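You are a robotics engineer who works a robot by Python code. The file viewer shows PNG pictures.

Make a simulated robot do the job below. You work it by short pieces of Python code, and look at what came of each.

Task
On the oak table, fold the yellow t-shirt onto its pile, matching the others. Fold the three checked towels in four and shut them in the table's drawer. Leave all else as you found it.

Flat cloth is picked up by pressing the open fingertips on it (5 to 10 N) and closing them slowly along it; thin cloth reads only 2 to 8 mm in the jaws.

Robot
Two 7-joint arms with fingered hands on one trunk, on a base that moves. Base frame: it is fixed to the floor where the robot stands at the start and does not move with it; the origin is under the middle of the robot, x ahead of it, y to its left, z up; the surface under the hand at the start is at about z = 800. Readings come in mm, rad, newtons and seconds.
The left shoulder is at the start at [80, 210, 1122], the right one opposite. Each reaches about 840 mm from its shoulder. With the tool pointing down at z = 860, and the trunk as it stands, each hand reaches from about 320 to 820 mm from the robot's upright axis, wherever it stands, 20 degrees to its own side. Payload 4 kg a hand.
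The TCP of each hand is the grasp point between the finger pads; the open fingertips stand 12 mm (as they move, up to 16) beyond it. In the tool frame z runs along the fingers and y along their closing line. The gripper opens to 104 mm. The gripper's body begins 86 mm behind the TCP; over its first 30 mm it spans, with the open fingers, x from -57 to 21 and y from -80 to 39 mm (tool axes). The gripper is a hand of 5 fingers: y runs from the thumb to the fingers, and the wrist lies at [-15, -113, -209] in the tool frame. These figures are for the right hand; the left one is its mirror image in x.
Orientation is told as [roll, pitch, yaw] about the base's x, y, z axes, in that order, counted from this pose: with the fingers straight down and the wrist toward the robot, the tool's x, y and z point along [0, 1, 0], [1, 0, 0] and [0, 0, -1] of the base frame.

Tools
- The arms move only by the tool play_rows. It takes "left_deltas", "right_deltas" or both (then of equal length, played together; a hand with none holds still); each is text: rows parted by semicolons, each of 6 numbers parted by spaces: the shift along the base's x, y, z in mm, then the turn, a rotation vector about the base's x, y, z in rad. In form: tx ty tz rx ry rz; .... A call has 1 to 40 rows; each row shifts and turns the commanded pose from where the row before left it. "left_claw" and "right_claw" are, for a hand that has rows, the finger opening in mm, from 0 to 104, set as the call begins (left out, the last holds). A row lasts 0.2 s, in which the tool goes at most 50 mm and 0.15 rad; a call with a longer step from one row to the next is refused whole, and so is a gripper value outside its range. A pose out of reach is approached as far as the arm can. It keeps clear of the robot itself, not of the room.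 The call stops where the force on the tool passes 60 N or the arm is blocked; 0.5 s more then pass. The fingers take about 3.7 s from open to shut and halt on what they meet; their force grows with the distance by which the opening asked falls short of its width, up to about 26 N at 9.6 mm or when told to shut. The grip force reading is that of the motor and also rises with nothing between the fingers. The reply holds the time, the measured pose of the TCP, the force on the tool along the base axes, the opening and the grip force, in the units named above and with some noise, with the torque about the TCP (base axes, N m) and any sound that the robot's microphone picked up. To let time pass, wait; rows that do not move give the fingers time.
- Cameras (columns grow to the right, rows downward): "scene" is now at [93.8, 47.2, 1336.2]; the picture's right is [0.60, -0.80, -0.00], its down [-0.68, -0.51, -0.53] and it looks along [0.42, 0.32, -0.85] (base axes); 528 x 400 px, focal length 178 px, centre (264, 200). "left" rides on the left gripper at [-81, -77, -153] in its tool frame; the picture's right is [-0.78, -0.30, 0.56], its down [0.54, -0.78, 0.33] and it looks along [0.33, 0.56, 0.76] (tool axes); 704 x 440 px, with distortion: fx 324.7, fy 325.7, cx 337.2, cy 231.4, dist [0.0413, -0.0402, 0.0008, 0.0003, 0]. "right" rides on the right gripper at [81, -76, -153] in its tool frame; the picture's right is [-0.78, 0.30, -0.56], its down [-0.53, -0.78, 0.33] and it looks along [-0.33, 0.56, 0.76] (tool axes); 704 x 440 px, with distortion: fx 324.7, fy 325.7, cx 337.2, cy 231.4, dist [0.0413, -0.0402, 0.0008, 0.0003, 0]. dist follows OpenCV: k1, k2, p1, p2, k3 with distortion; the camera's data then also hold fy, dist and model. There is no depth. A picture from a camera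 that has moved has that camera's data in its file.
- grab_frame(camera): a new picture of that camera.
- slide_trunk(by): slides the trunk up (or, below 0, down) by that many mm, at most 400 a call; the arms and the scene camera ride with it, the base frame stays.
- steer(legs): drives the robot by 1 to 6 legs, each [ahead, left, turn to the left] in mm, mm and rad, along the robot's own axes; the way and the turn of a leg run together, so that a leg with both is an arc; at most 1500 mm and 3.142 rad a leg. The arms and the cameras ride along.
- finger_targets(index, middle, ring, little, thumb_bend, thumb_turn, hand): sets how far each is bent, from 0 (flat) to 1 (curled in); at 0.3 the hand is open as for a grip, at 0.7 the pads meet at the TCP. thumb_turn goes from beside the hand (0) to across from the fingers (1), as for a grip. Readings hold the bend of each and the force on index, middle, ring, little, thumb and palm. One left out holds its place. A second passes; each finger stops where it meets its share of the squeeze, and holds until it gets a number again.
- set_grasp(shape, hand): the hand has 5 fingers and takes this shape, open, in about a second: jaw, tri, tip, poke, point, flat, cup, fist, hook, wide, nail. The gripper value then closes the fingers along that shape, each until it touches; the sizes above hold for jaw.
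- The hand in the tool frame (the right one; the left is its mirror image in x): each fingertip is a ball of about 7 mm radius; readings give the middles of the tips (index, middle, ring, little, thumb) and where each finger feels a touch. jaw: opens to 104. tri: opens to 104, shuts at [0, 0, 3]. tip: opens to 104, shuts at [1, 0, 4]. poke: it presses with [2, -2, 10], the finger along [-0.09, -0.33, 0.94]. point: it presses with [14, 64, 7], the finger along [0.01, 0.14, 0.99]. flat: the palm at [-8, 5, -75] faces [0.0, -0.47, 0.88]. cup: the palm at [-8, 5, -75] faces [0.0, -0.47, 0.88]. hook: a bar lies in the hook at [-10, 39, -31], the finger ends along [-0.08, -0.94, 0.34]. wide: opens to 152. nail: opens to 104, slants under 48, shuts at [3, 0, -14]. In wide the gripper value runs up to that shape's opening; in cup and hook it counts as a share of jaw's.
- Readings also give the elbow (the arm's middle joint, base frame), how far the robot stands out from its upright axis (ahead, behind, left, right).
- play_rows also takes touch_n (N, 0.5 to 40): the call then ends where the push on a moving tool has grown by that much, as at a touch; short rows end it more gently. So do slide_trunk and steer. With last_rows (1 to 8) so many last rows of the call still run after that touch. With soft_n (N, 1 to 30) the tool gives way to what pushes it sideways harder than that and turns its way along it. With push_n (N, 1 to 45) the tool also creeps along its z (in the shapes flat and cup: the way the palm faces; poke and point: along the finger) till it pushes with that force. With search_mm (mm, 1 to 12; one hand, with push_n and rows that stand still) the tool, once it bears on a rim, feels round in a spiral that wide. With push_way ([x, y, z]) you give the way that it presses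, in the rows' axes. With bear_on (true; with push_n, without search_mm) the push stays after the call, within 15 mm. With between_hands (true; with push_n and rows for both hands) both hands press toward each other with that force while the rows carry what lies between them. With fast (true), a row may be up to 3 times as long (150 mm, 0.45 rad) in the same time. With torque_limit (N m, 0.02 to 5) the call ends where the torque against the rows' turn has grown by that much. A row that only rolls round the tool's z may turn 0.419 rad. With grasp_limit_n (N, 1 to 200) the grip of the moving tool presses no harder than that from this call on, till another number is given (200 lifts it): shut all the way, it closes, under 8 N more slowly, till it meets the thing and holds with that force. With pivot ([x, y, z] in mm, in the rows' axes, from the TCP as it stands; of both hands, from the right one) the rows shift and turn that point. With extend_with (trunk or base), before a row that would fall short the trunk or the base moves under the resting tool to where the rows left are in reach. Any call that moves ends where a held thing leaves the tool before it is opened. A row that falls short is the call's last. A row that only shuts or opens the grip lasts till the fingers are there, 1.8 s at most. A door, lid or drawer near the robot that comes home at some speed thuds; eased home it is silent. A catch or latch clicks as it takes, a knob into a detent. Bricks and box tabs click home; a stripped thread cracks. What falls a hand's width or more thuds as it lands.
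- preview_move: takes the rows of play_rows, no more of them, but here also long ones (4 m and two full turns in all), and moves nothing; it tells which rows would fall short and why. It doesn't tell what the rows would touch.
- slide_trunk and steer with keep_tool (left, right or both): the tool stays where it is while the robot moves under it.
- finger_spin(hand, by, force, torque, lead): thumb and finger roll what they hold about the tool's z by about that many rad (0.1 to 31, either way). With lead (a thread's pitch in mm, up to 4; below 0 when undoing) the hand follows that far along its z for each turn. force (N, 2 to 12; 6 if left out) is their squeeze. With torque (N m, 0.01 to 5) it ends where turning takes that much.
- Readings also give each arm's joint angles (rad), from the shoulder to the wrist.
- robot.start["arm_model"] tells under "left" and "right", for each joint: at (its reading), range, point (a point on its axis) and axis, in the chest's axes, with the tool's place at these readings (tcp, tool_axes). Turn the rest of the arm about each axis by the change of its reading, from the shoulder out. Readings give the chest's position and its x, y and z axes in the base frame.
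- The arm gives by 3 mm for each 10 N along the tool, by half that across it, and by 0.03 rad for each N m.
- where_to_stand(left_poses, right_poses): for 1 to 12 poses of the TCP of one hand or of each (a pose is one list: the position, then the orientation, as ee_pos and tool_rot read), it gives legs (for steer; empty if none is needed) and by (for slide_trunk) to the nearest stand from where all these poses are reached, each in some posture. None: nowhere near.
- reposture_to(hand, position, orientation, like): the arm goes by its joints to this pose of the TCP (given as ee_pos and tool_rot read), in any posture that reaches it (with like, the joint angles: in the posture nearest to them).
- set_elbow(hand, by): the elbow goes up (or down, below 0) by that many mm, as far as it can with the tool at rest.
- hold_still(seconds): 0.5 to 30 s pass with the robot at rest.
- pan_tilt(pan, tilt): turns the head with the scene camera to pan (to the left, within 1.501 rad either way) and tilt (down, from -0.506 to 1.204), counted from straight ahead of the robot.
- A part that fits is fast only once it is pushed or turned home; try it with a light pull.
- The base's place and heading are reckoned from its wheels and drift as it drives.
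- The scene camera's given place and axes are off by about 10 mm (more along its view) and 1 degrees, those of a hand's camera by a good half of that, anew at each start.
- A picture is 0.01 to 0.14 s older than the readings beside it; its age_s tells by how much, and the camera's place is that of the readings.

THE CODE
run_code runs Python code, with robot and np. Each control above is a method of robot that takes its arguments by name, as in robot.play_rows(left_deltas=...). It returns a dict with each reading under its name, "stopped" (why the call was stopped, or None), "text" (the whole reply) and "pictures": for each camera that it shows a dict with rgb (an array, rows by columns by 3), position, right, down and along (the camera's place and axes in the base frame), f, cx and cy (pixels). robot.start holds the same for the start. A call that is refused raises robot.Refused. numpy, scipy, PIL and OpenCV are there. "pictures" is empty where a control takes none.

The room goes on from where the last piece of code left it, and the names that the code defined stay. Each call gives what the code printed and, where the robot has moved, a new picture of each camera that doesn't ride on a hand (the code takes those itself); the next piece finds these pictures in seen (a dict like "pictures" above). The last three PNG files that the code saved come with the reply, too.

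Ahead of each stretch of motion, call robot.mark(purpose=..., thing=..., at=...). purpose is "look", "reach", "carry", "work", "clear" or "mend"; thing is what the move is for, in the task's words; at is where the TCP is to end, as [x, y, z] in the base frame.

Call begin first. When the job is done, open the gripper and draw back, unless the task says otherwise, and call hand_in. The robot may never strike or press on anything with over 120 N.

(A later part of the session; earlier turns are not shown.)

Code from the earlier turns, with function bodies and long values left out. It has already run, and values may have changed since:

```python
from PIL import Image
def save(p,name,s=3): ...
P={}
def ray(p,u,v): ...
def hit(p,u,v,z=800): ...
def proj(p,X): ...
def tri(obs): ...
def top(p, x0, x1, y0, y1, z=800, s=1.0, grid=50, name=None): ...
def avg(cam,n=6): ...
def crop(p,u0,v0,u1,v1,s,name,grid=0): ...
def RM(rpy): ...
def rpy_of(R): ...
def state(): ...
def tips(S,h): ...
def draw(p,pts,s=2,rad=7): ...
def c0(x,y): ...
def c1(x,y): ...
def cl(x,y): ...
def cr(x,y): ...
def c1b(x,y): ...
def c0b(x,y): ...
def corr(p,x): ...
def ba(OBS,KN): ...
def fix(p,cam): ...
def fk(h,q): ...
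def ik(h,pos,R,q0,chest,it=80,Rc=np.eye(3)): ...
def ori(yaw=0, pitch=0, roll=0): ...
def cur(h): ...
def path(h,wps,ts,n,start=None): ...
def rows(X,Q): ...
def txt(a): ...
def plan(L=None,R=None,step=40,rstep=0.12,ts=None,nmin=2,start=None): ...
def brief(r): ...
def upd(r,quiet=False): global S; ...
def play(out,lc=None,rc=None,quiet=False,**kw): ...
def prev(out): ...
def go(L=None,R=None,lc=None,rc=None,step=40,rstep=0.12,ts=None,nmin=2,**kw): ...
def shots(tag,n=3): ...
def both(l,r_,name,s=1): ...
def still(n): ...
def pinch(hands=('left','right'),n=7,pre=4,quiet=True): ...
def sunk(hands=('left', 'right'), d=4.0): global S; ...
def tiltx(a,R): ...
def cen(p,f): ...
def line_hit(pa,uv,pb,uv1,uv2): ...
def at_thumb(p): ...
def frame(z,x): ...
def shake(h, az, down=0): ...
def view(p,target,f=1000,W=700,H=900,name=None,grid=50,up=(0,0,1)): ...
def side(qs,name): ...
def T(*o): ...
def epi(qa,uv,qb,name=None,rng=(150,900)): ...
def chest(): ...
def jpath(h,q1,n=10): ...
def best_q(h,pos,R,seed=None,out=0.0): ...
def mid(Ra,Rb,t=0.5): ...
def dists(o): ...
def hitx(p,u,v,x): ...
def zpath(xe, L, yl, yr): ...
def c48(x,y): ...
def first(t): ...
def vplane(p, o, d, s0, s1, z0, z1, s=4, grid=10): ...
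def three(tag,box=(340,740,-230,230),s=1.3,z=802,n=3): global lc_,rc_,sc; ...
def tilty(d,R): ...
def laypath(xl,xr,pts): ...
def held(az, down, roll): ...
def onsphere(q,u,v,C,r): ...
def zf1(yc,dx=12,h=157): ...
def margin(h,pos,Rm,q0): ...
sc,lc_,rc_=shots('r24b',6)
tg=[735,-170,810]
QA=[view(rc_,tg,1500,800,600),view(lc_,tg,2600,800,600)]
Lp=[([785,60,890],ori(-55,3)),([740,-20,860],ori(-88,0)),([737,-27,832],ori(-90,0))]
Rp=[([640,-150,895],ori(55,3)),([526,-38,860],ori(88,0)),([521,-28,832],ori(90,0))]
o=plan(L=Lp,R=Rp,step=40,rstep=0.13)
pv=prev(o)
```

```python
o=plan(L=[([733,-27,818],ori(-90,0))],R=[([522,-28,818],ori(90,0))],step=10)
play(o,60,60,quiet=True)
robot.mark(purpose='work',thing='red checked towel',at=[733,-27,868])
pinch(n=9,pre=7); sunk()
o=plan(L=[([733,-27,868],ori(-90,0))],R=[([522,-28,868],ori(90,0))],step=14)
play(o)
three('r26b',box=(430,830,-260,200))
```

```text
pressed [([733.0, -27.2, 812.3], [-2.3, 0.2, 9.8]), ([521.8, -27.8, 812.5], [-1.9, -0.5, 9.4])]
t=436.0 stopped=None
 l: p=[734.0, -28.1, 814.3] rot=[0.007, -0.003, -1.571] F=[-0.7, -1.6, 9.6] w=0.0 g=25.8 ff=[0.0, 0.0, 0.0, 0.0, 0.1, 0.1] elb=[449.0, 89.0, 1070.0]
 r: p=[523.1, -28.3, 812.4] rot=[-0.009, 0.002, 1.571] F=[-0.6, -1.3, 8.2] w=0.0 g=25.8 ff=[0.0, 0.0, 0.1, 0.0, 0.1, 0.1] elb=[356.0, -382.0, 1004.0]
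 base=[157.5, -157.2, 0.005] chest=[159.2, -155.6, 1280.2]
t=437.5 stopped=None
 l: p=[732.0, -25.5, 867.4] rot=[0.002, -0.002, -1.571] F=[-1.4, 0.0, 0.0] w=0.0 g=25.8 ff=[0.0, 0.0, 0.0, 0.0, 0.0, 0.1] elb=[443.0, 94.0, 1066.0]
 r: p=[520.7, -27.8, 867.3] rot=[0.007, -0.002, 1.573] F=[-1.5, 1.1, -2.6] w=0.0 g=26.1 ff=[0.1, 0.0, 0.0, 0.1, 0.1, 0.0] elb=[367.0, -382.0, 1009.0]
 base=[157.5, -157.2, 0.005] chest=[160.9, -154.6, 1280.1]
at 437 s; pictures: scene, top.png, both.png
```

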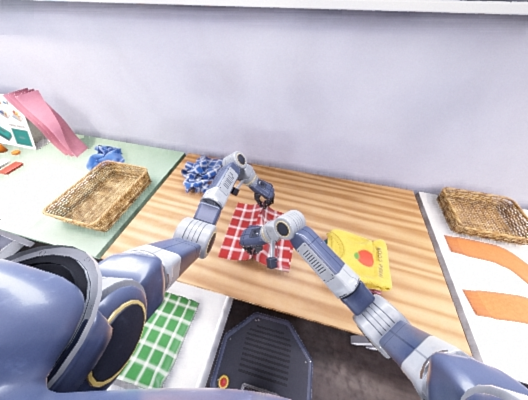

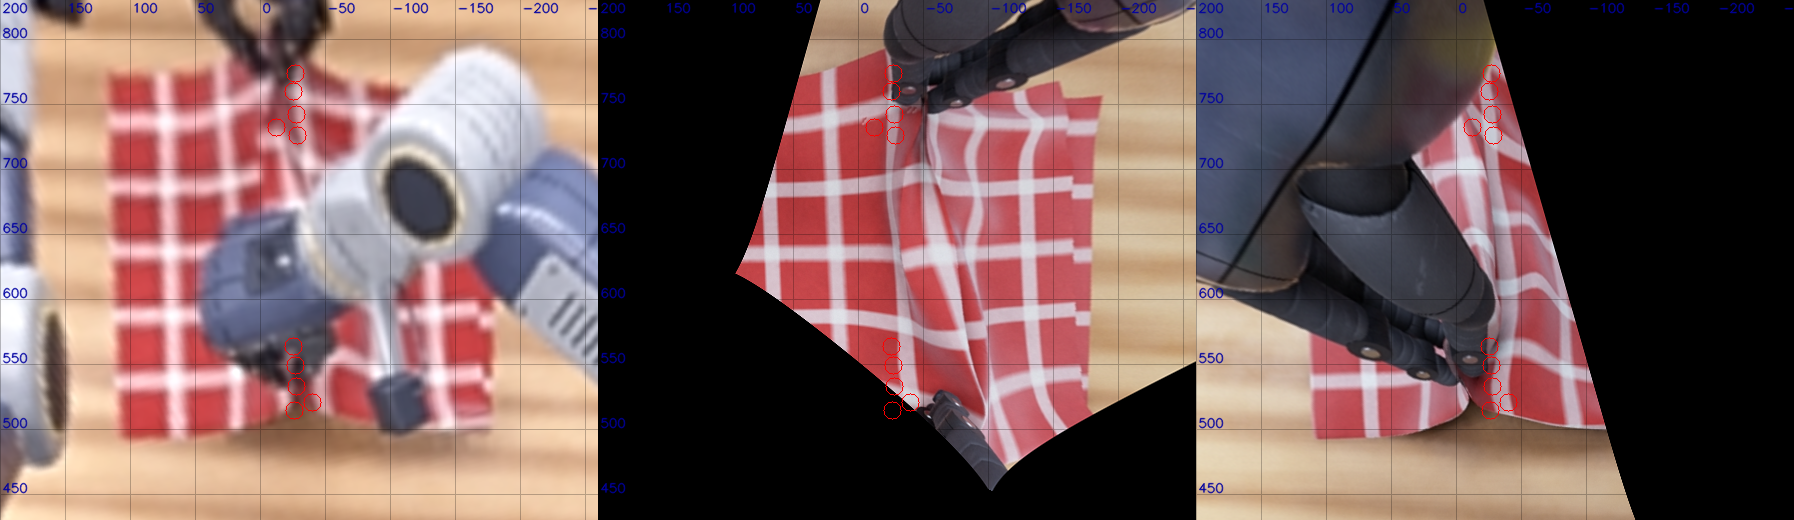

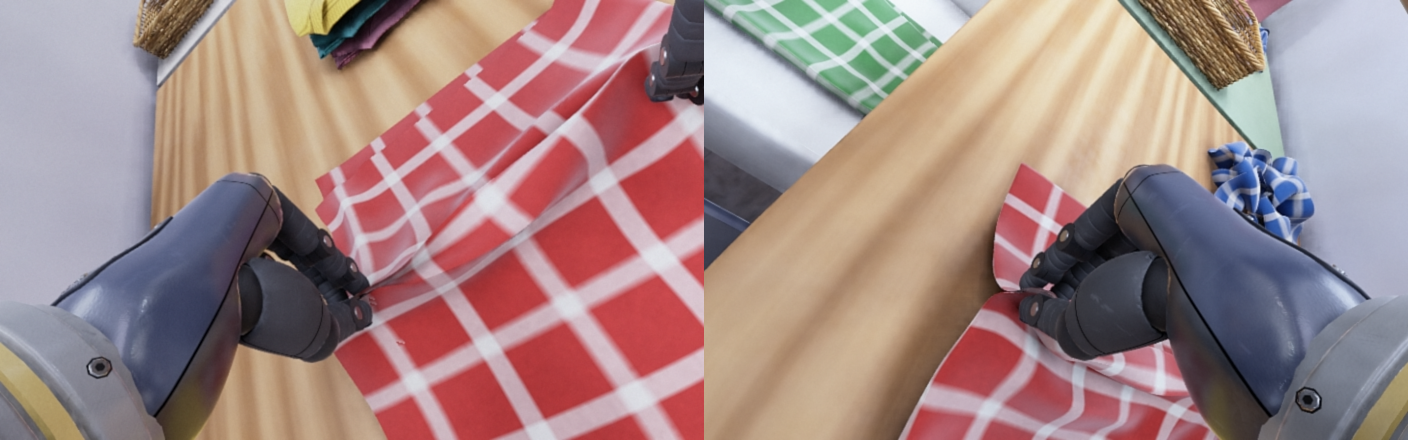

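```python
A0=top(lc_,600,800,-230,60,802,3,20)
o=plan(L=[([734,-26,903],ori(-90,0))],R=[([521,-28,903],ori(90,0))],step=14)
play(o)
three('r27b',box=(430,830,-260,200))
Image.fromarray(np.hstack([A0,top(lc_,600,800,-230,60,802,3,20)])).save('v.png')
```

```text
t=438.4 stopped=None
 l: p=[733.7, -25.6, 903.1] rot=[-0.007, 0.002, -1.569] F=[-1.8, 0.1, -0.4] w=0.0 g=26.0 ff=[0.0, 0.0, 0.1, 0.0, 0.0, 0.0] elb=[449.0, 96.0, 1072.0]
 r: p=[521.1, -28.2, 903.0] rot=[-0.002, 0.003, 1.566] F=[-0.5, 1.7, -1.5] w=0.0 g=25.9 ff=[0.1, 0.0, 0.1, 0.0, 0.1, 0.0] elb=[379.0, -381.0, 1015.0]
 base=[157.5, -157.2, 0.005] chest=[160.9, -154.7, 1280.1]
at 439 s; pictures: scene, top.png, both.png, v.png
```

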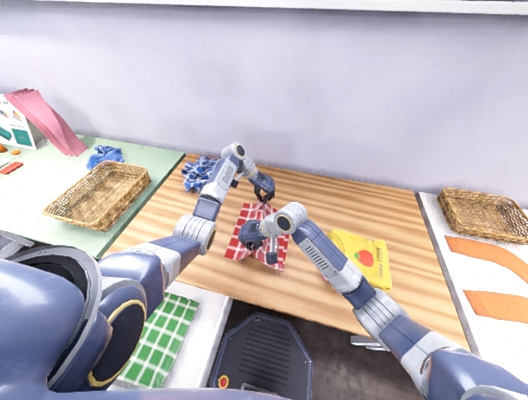

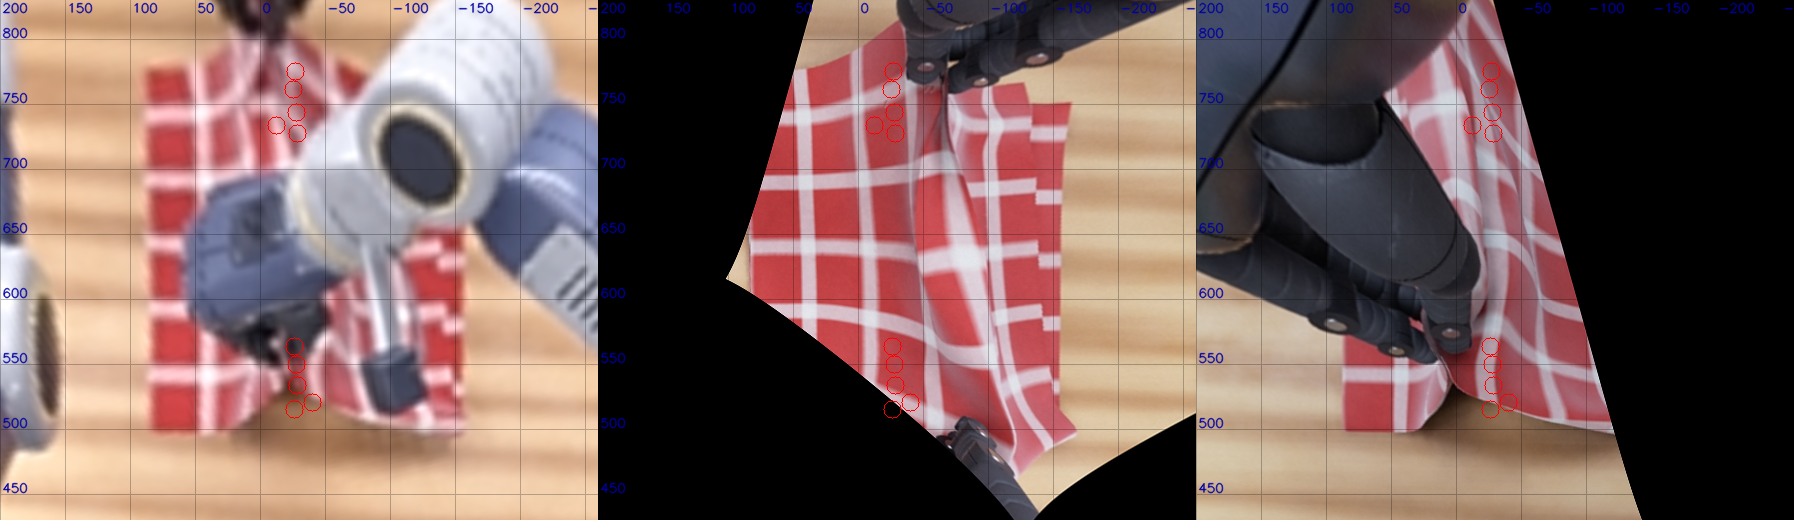

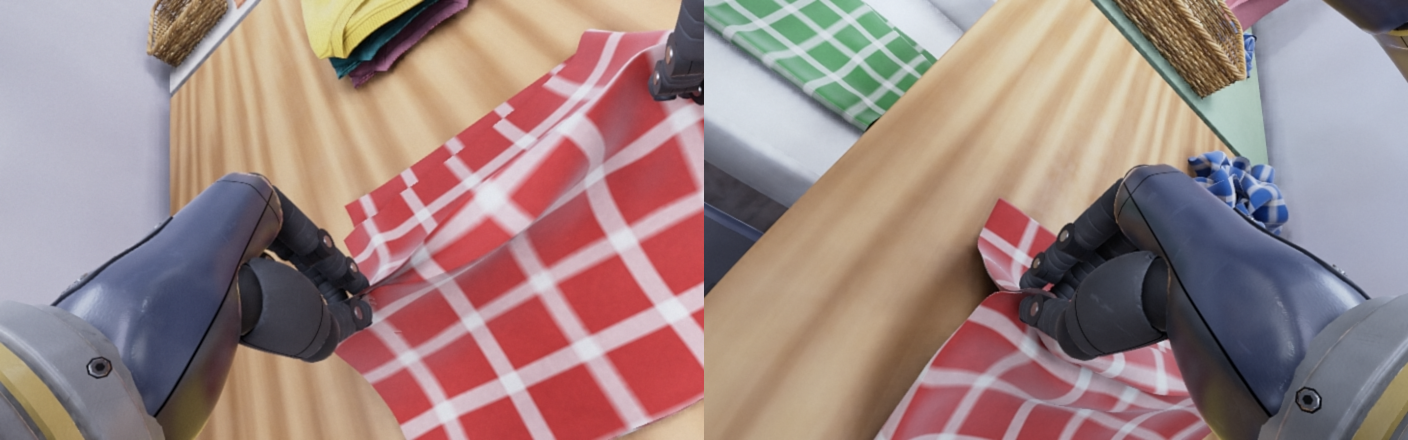

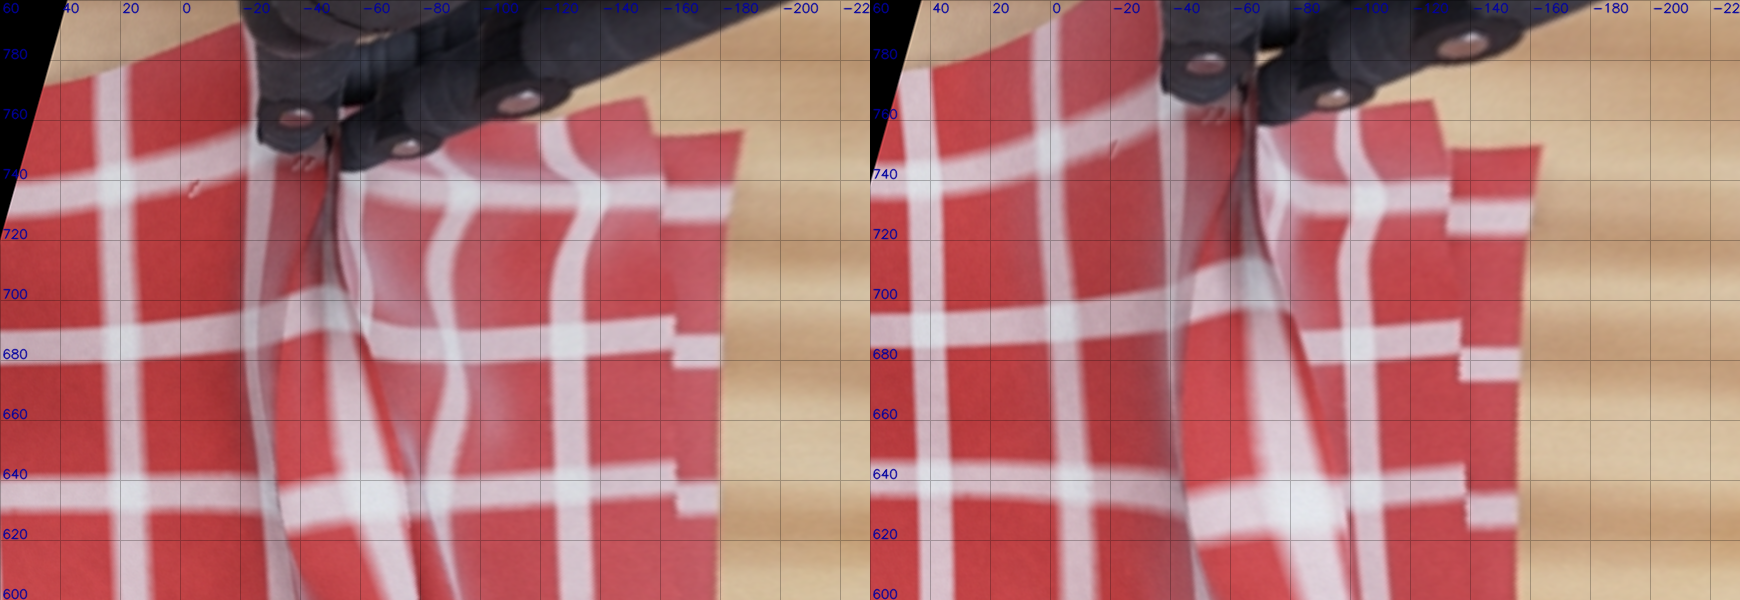

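```python
robot.mark(purpose='carry',thing='red checked towel',at=[734,-100,1020])
o=plan(L=[([734,-28,965],ori(-90,0)),([733,-60,1005],ori(-90,0)),([730,-125,1030],ori(-90,0))],R=[([521,-29,965],ori(90,0)),([519,-60,1005],ori(90,0)),([516,-125,1030],ori(90,0))],step=24)
pv=prev(o); print(dists(o).round())
if 'every row is in reach' in pv['text']:
    play(o)
    sc,lc_,rc_=shots('r28b',3); both(lc_,rc_,'both.png'); view(sc,[620,-120,950],1100,900,800,'s.png')
```

```text
preview 9 rows: every row is in reach
left fingertips at the last pose, as now bent (base frame): [[724.0, -129.0, 1025.0], [740.0, -128.0, 1025.0], [758.0, -126.0, 1028.0], [772.0, -128.0, 1042.0], [730.0, -113.0, 1026.0]]
right fingertips at the last pose, as now bent (base frame): [[510.0, -123.0, 1026.0], [529.0, -124.0, 1026.0], [544.0, -124.0, 1029.0], [558.0, -122.0, 1042.0], [516.0, -136.0, 1027.0]]
[213. 213. 213. 213. 214. 214. 214. 214. 214.]
t=441.0 stopped=None
 l: p=[730.0, -126.5, 1029.8] rot=[0.002, 0.0, -1.569] F=[-1.2, -0.3, -0.5] w=0.0 g=26.2 ff=[0.0, 0.1, 0.0, 0.1, 0.1, 0.1] elb=[481.0, 55.0, 1105.0]
 r: p=[515.9, -124.7, 1029.8] rot=[0.002, -0.004, 1.567] F=[0.3, 2.4, -0.3] w=0.0 g=26.4 ff=[0.0, 0.0, 0.0, 0.1, 0.0, 0.0] elb=[400.0, -414.0, 1031.0]
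 base=[157.5, -157.2, 0.005] chest=[161.2, -155.3, 1279.8]
at 442 s; pictures: scene, both.png, s.png
```

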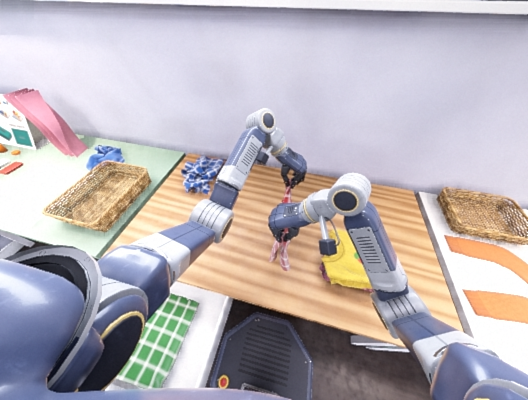

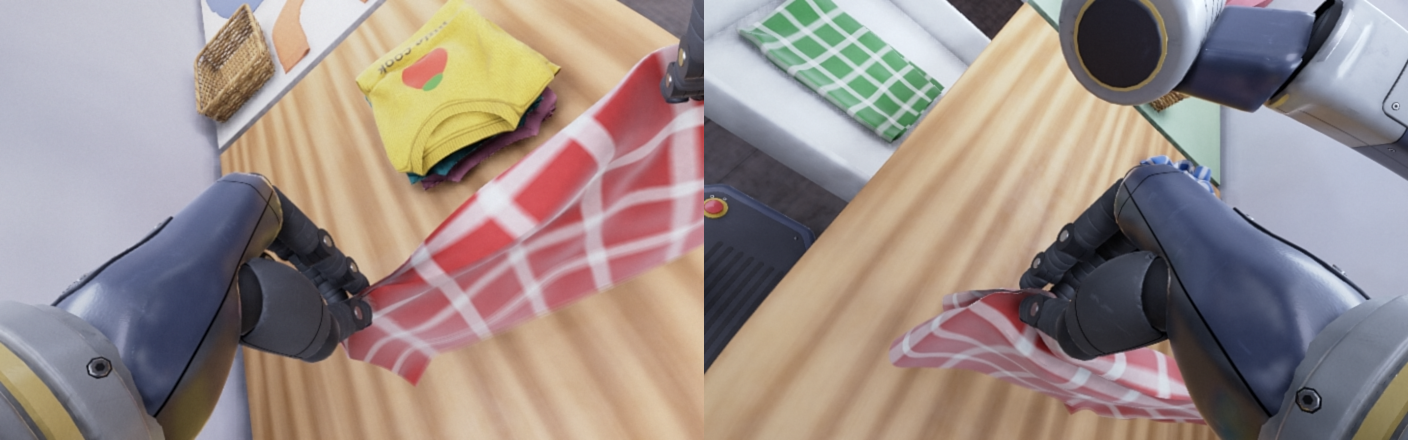

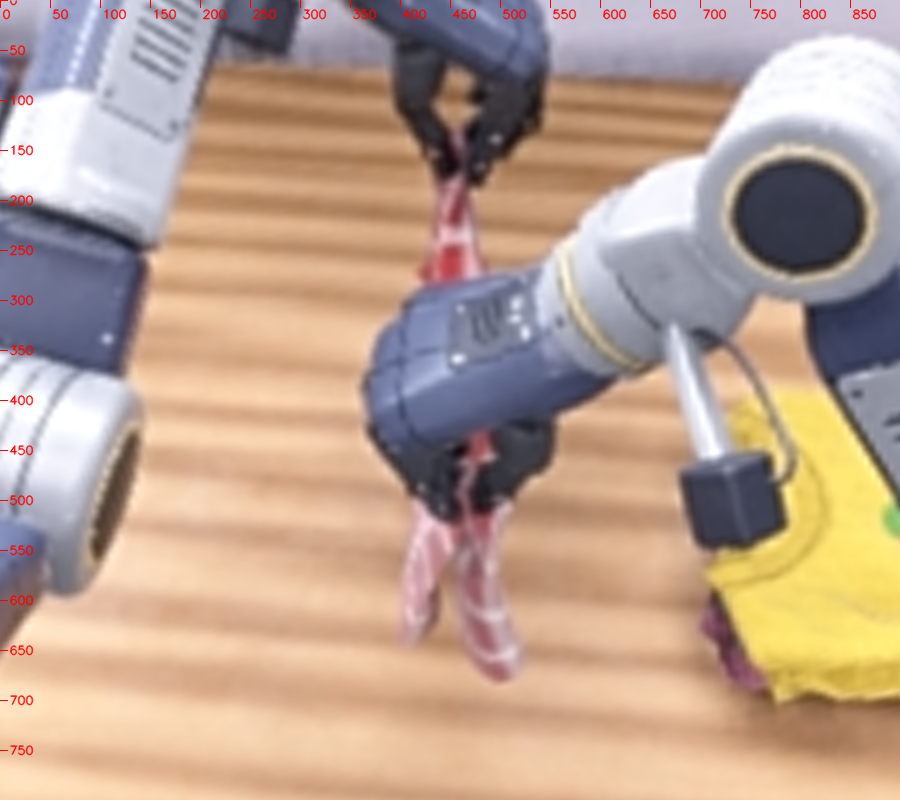

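```python
robot.mark(purpose='carry',thing='red checked towel',at=[305,120,1030])
r=upd(robot.steer(legs=[[-215,1,-0.005],[-208,244,0]]))
sc,lc_,rc_=shots('r29b',3); both(lc_,rc_,'both.png')
a=top(sc,-40,440,0,520,765,1.3,50); b=top(lc_,-40,440,0,520,800,1.3,50); c_=top(rc_,-40,440,0,520,765,1.3,50)
Image.fromarray(np.hstack([a,b,c_])).save('top.png')
```

```text
t=445.7 stopped=None
 l: p=[294.8, 123.1, 1029.5] rot=[0.002, -0.002, -1.573] F=[-1.0, -0.3, 0.3] w=0.0 g=26.1 ff=[0.0, 0.1, 0.0, 0.0, 0.1, 0.0] elb=[47.0, 305.0, 1105.0]
 r: p=[80.8, 125.2, 1029.6] rot=[0.002, -0.002, 1.564] F=[0.6, 0.5, -0.8] w=0.0 g=25.5 ff=[0.0, 0.1, 0.0, 0.0, 0.0, 0.0] elb=[-36.0, -164.0, 1032.0]
 base=[-278.7, 92.0, 0.0] chest=[-274.2, 96.7, 1279.8]
at 446 s; pictures: scene, both.png
```

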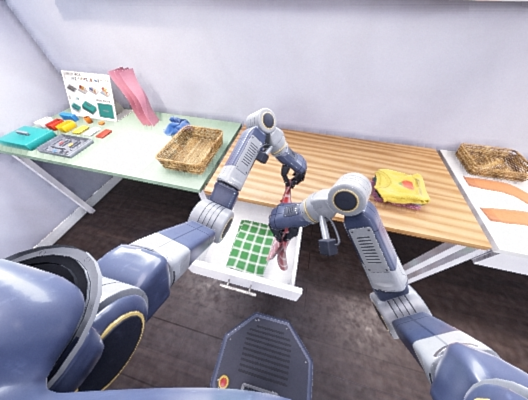

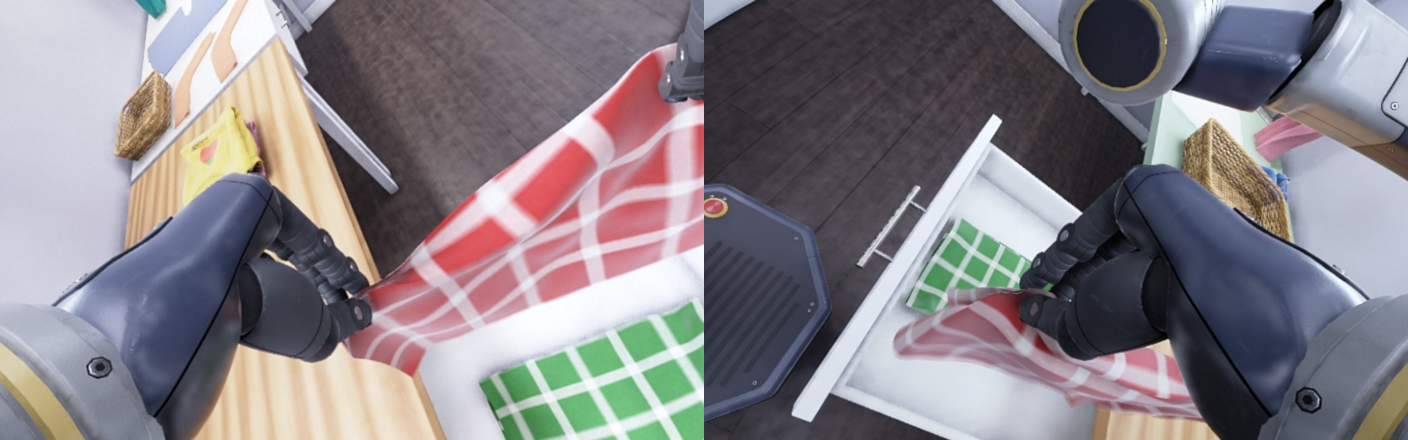

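```python
sc,lc_,rc_=shots('r29b',3)
a=top(lc_,-40,440,0,520,800,1.2,50); b=top(rc_,-40,440,0,520,765,1.2,50); c_=top(rc_,-40,440,0,520,660,1.2,50)
Image.fromarray(np.hstack([a,b,c_])).save('top2.png')
for n_,uv in (('near corner a',(892-704,358)),('near corner b',(945-704,300))):
    print(n_,[hit(rc_,*uv,z).round() for z in (865,880)])
print('far corner',[hit(lc_,415,385,z).round() for z in (865,880)])
print('green far crease corner',hit(lc_,479,381,662).round(), 'green near crease corner',hit(rc_,907-704,303,662).round(),'green near free',hit(rc_,961-704,218,660).round())
```

```text
near corner a [array([ 52.,  84., 865.]), array([ 50.,  82., 880.])]
near corner b [array([ 71., 147., 865.]), array([ 67., 142., 880.])]
far corner [array([341., 160., 865.]), array([335., 162., 880.])]
green far crease corner [329. 163. 662.] green near crease corner [ 66. 181. 662.] green near free [ 75. 356. 660.]
at 447 s; pictures: top2.png
```

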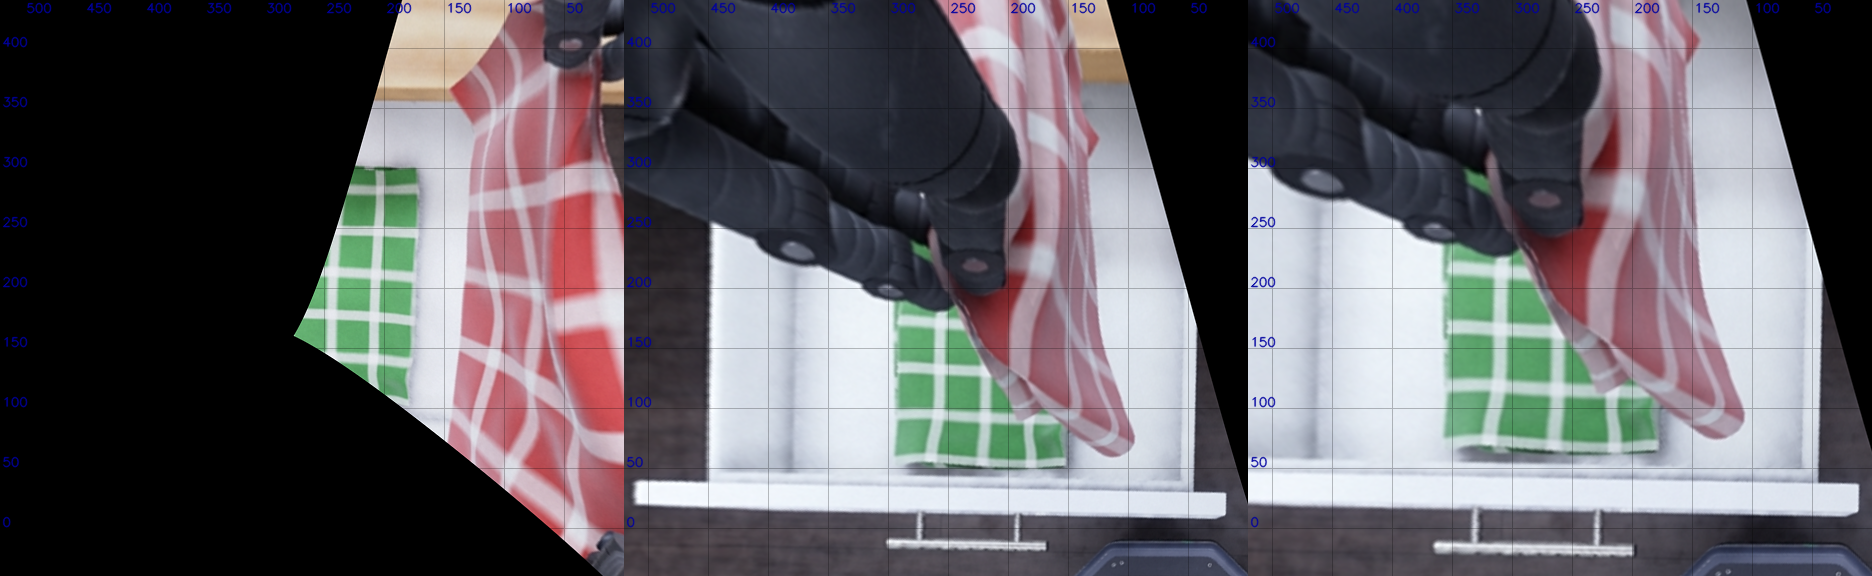

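```python
robot.mark(purpose='carry',thing='red checked towel',at=[303,347,694])
L,R=laypath(303,88,[(145,1005,0,0,0.6)])
play(plan(L=L,R=R,step=20),quiet=True)
r=upd(robot.slide_trunk(by=-150),True)
L,R=laypath(303,88,[(153,836,0,0,1),(186,819,-1,-3,1),(226,801,-3,-8,1),(258,778,-5,-12,1)])
o=plan(L=L,R=R,step=20); pv=prev(o)
if 'every row is in reach' in pv['text']:
    play(o)
    sc,lc_,rc_=shots('r30b',3); both(lc_,rc_,'both.png')
    ims=[top(p,20,400,30,490,668,1.3,50) for p in (sc,lc_,rc_)]
    Image.fromarray(np.hstack(ims)).save('top.png')
```

```text
preview 9 rows: every row is in reach
left fingertips at the last pose, as now bent (base frame): [[298.0, 255.0, 773.0], [314.0, 256.0, 774.0], [331.0, 259.0, 778.0], [344.0, 258.0, 793.0], [304.0, 271.0, 773.0]]
right fingertips at the last pose, as now bent (base frame): [[82.0, 259.0, 773.0], [101.0, 256.0, 772.0], [116.0, 257.0, 774.0], [131.0, 261.0, 785.0], [88.0, 245.0, 777.0]]
t=454.3 stopped=None
 l: p=[302.8, 258.5, 776.7] rot=[0.089, -0.089, -1.567] F=[-2.8, 0.2, 0.0] w=0.0 g=25.9 ff=[0.0, 0.0, 0.1, 0.0, 0.0, 0.1] elb=[3.0, 363.0, 913.0]
 r: p=[88.2, 257.7, 777.3] rot=[0.087, 0.208, 1.571] F=[2.1, 0.5, -0.7] w=0.0 g=26.2 ff=[0.0, 0.0, 0.0, 0.0, 0.1, 0.0] elb=[7.0, -75.0, 913.0]
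 base=[-278.7, 92.0, 0.0] chest=[-274.5, 97.5, 1130.0]
at 455 s; pictures: scene, both.png, top.png
```

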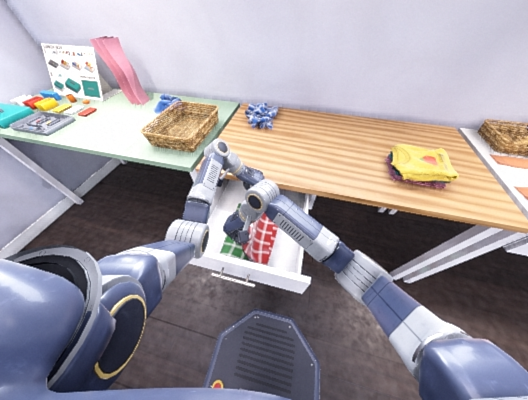

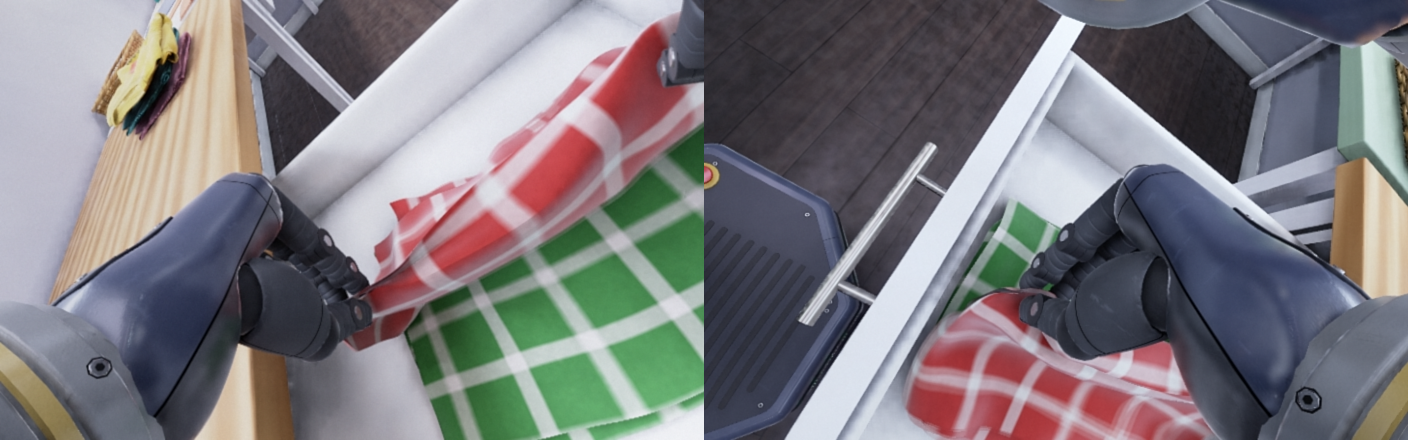

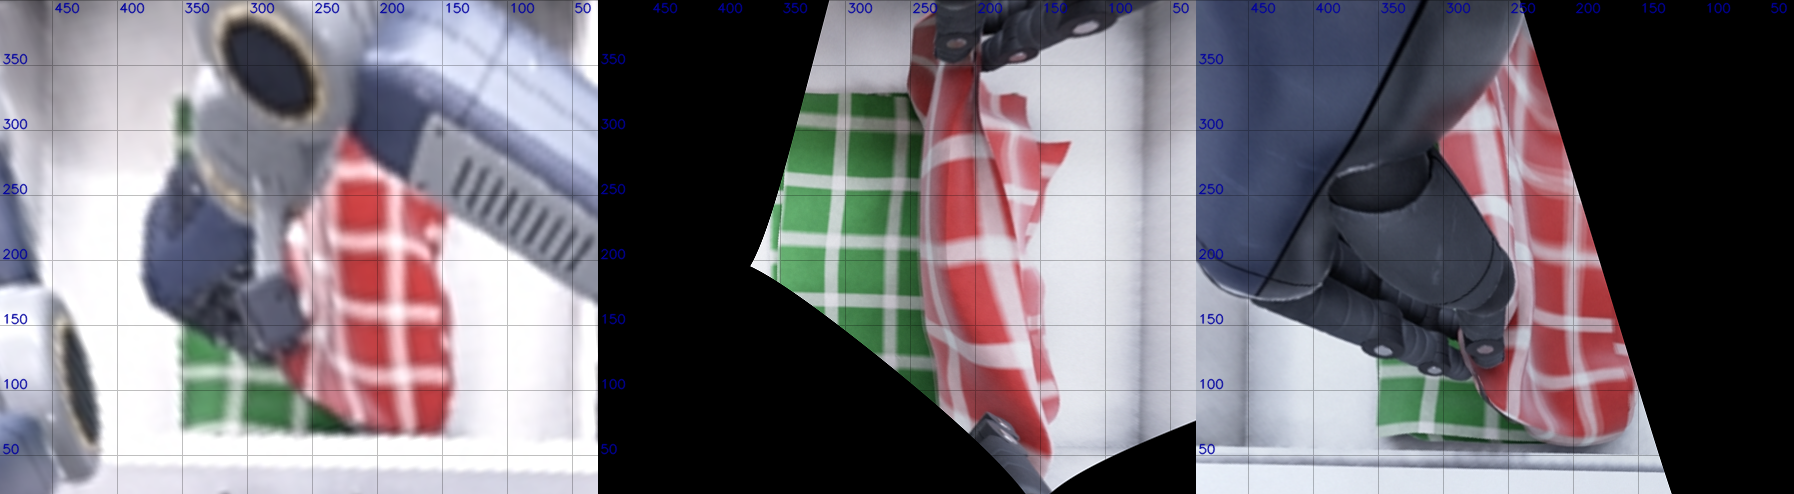

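```python
L,R=laypath(303,89,[(298,752,-6,-16,1),(332,722,-8,-20,1),(352,696,-8,-22,1)])
o=plan(L=L,R=R,step=18); pv=prev(o)
if 'every row is in reach' in pv['text']:
    play(o)
    sc,lc_,rc_=shots('r31b',3); both(lc_,rc_,'both.png')
    ims=[top(p,20,400,30,490,675,1.3,50) for p in (sc,lc_,rc_)]
    Image.fromarray(np.hstack(ims)).save('top.png')
```

```text
preview 8 rows: every row is in reach
left fingertips at the last pose, as now bent (base frame): [[298.0, 348.0, 692.0], [314.0, 348.0, 694.0], [332.0, 352.0, 698.0], [344.0, 352.0, 712.0], [304.0, 364.0, 691.0]]
right fingertips at the last pose, as now bent (base frame): [[83.0, 351.0, 692.0], [102.0, 350.0, 691.0], [117.0, 350.0, 693.0], [132.0, 357.0, 703.0], [89.0, 340.0, 698.0]]
t=458.0 stopped=None
 l: p=[303.7, 351.5, 695.6] rot=[0.085, -0.141, -1.573] F=[-1.6, -0.6, 0.8] w=0.0 g=25.7 ff=[0.0, 0.1, 0.0, 0.1, 0.0, 0.1] elb=[17.0, 399.0, 941.0]
 r: p=[89.0, 351.8, 695.6] rot=[0.091, 0.38, 1.571] F=[0.5, 1.3, 0.6] w=0.0 g=25.1 ff=[0.0, 0.0, 0.1, 0.1, 0.0, 0.1] elb=[-3.0, 50.0, 970.0]
 base=[-278.7, 92.0, 0.0] chest=[-274.5, 98.3, 1130.0]
at 458 s; pictures: scene, both.png, top.png
```

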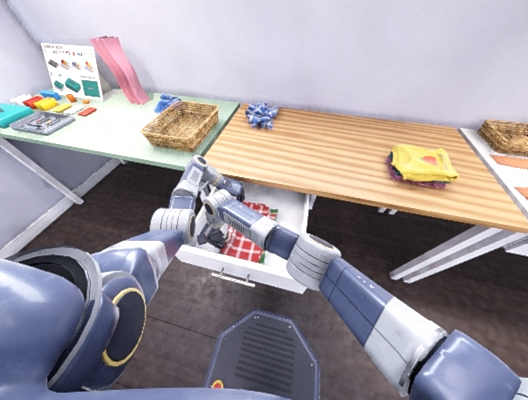

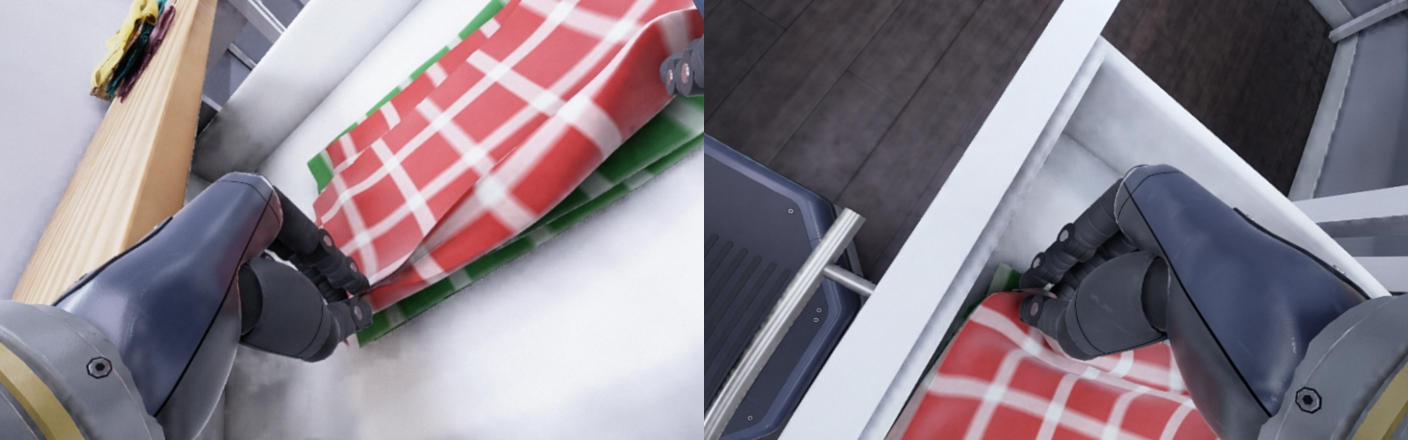

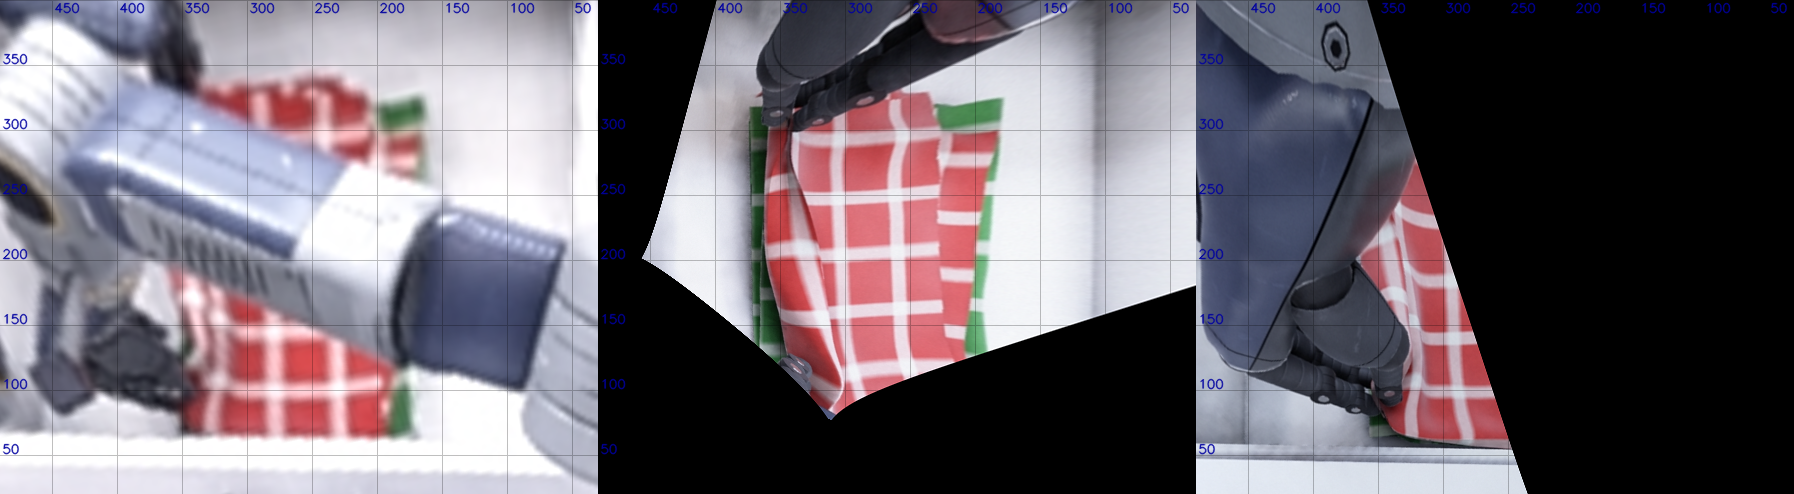

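```python
robot.mark(purpose='clear',thing='red checked towel',at=[300,330,860])
dz=txt(np.array([[0,2,-1,0,0,0]]*2+[[0,0,0,0,0,0]]))
upd(robot.play_rows(left_deltas=dz,right_deltas=dz,left_claw=30,right_claw=30),True)
L,R=laypath(302,89,[(372,700,-6,-22,1),(382,724,-4,-20,1),(372,775,-2,-14,1),(300,860,0,-4,0.5)])
o=plan(L=L,R=R,step=26); pv=prev(o)
if 'every row is in reach' in pv['text']:
    play(o,34,34)
    sc,lc_,rc_=shots('r32b',4); both(lc_,rc_,'both.png')
    ims=[top(p,20,400,100,440,672,1.8,50) for p in (sc,lc_,rc_)]
    Image.fromarray(np.hstack(ims)).save('top.png')
```

```text
preview 9 rows: every row is in reach
left fingertips at the last pose, as now bent (base frame): [[296.0, 278.0, 856.0], [313.0, 278.0, 857.0], [330.0, 278.0, 862.0], [345.0, 275.0, 875.0], [302.0, 323.0, 857.0]]
right fingertips at the last pose, as now bent (base frame): [[83.0, 322.0, 855.0], [100.0, 322.0, 854.0], [117.0, 323.0, 858.0], [132.0, 325.0, 870.0], [89.0, 277.0, 859.0]]
t=463.3 stopped=None
 l: p=[301.4, 300.1, 860.5] rot=[0.042, -0.004, -1.569] F=[0.2, -0.1, 0.0] w=34.7 g=0.2 ff=[0.1, 0.1, 0.1, 0.0, 0.1, 0.1] elb=[19.0, 464.0, 991.9]
 r: p=[89.1, 300.2, 860.4] rot=[0.04, 0.07, 1.567] F=[-1.3, 1.0, -1.1] w=33.9 g=0.0 ff=[0.0, 0.0, 0.0, 0.0, 0.1, 0.0] elb=[27.0, -54.0, 939.1]
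 base=[-278.7, 92.0, 0.0] chest=[-274.4, 98.1, 1129.6]
at 463 s; pictures: scene, both.png, top.png
```

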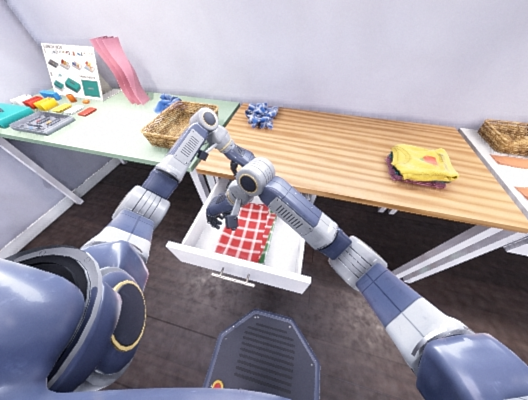

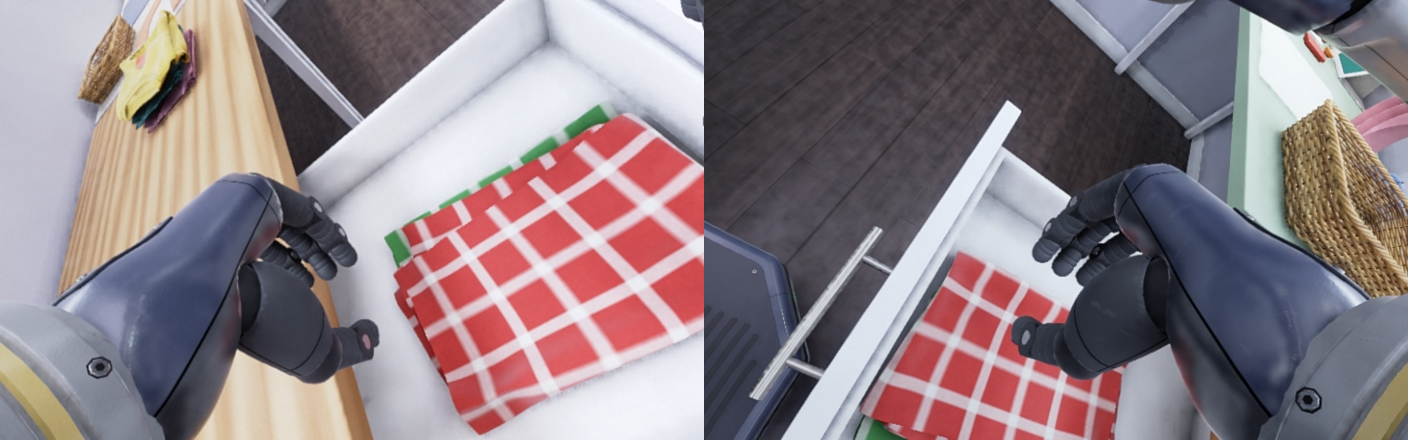

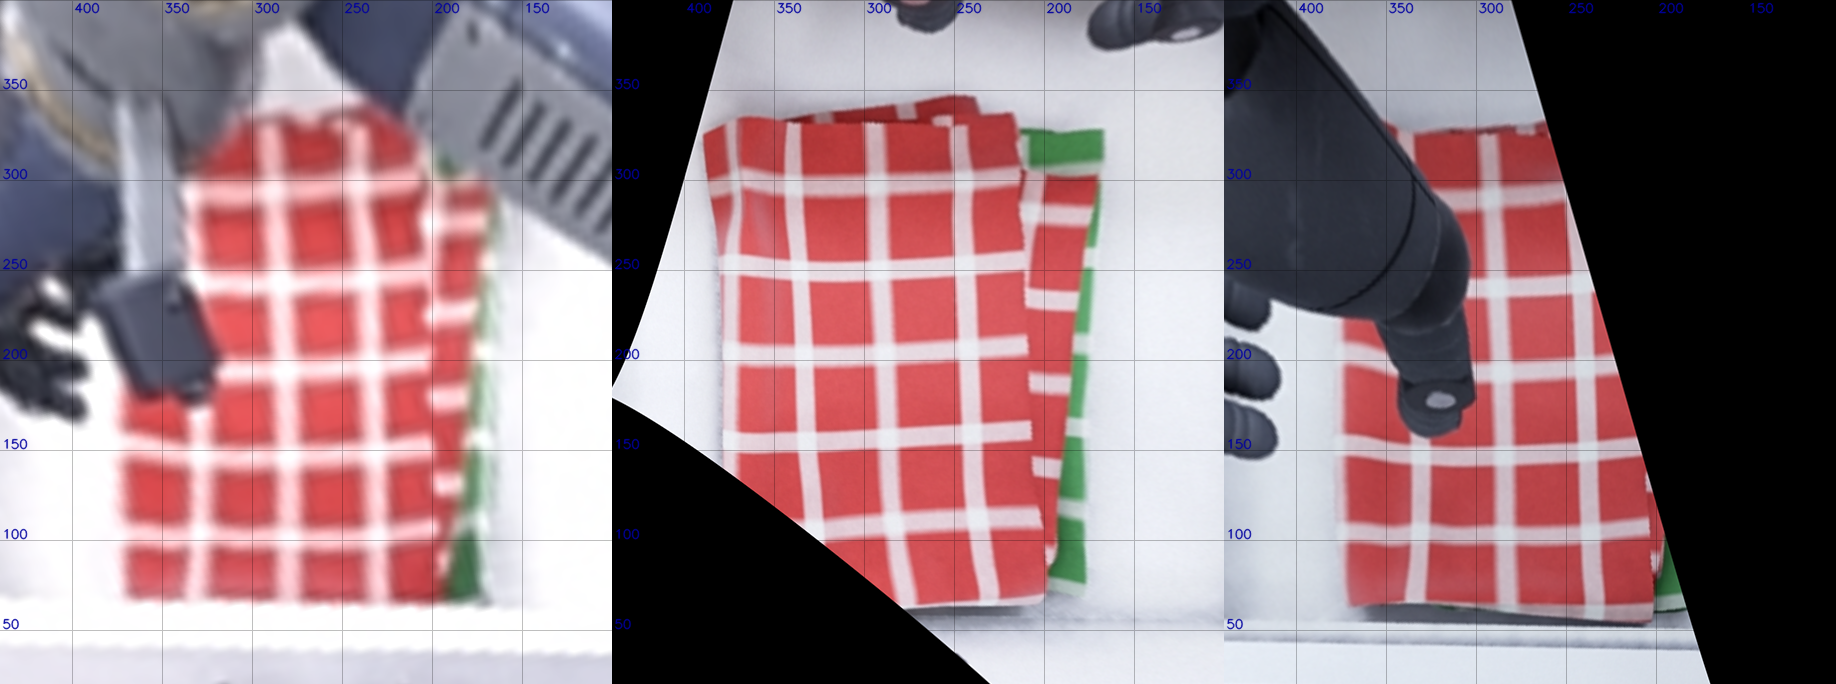

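```python
sc,lc_,rc_=shots('r32b',6)
l2=fix(P['lr31b'],'left'); tg=[310,215,672]
QA=[view(lc_,tg,1800,900,700,up=(1,0,0)),view(l2,tg,1200,900,700,up=(1,0,0))]; side(QA,'v.png')
print(lc_['position'],l2['position'])
crop(lc_,370,200,560,440,4,'l.png')
```

```text
[ 214.286  376.622 1017.038] [210.357 448.582 836.557]
at 463 s; pictures: v.png, l.png
```

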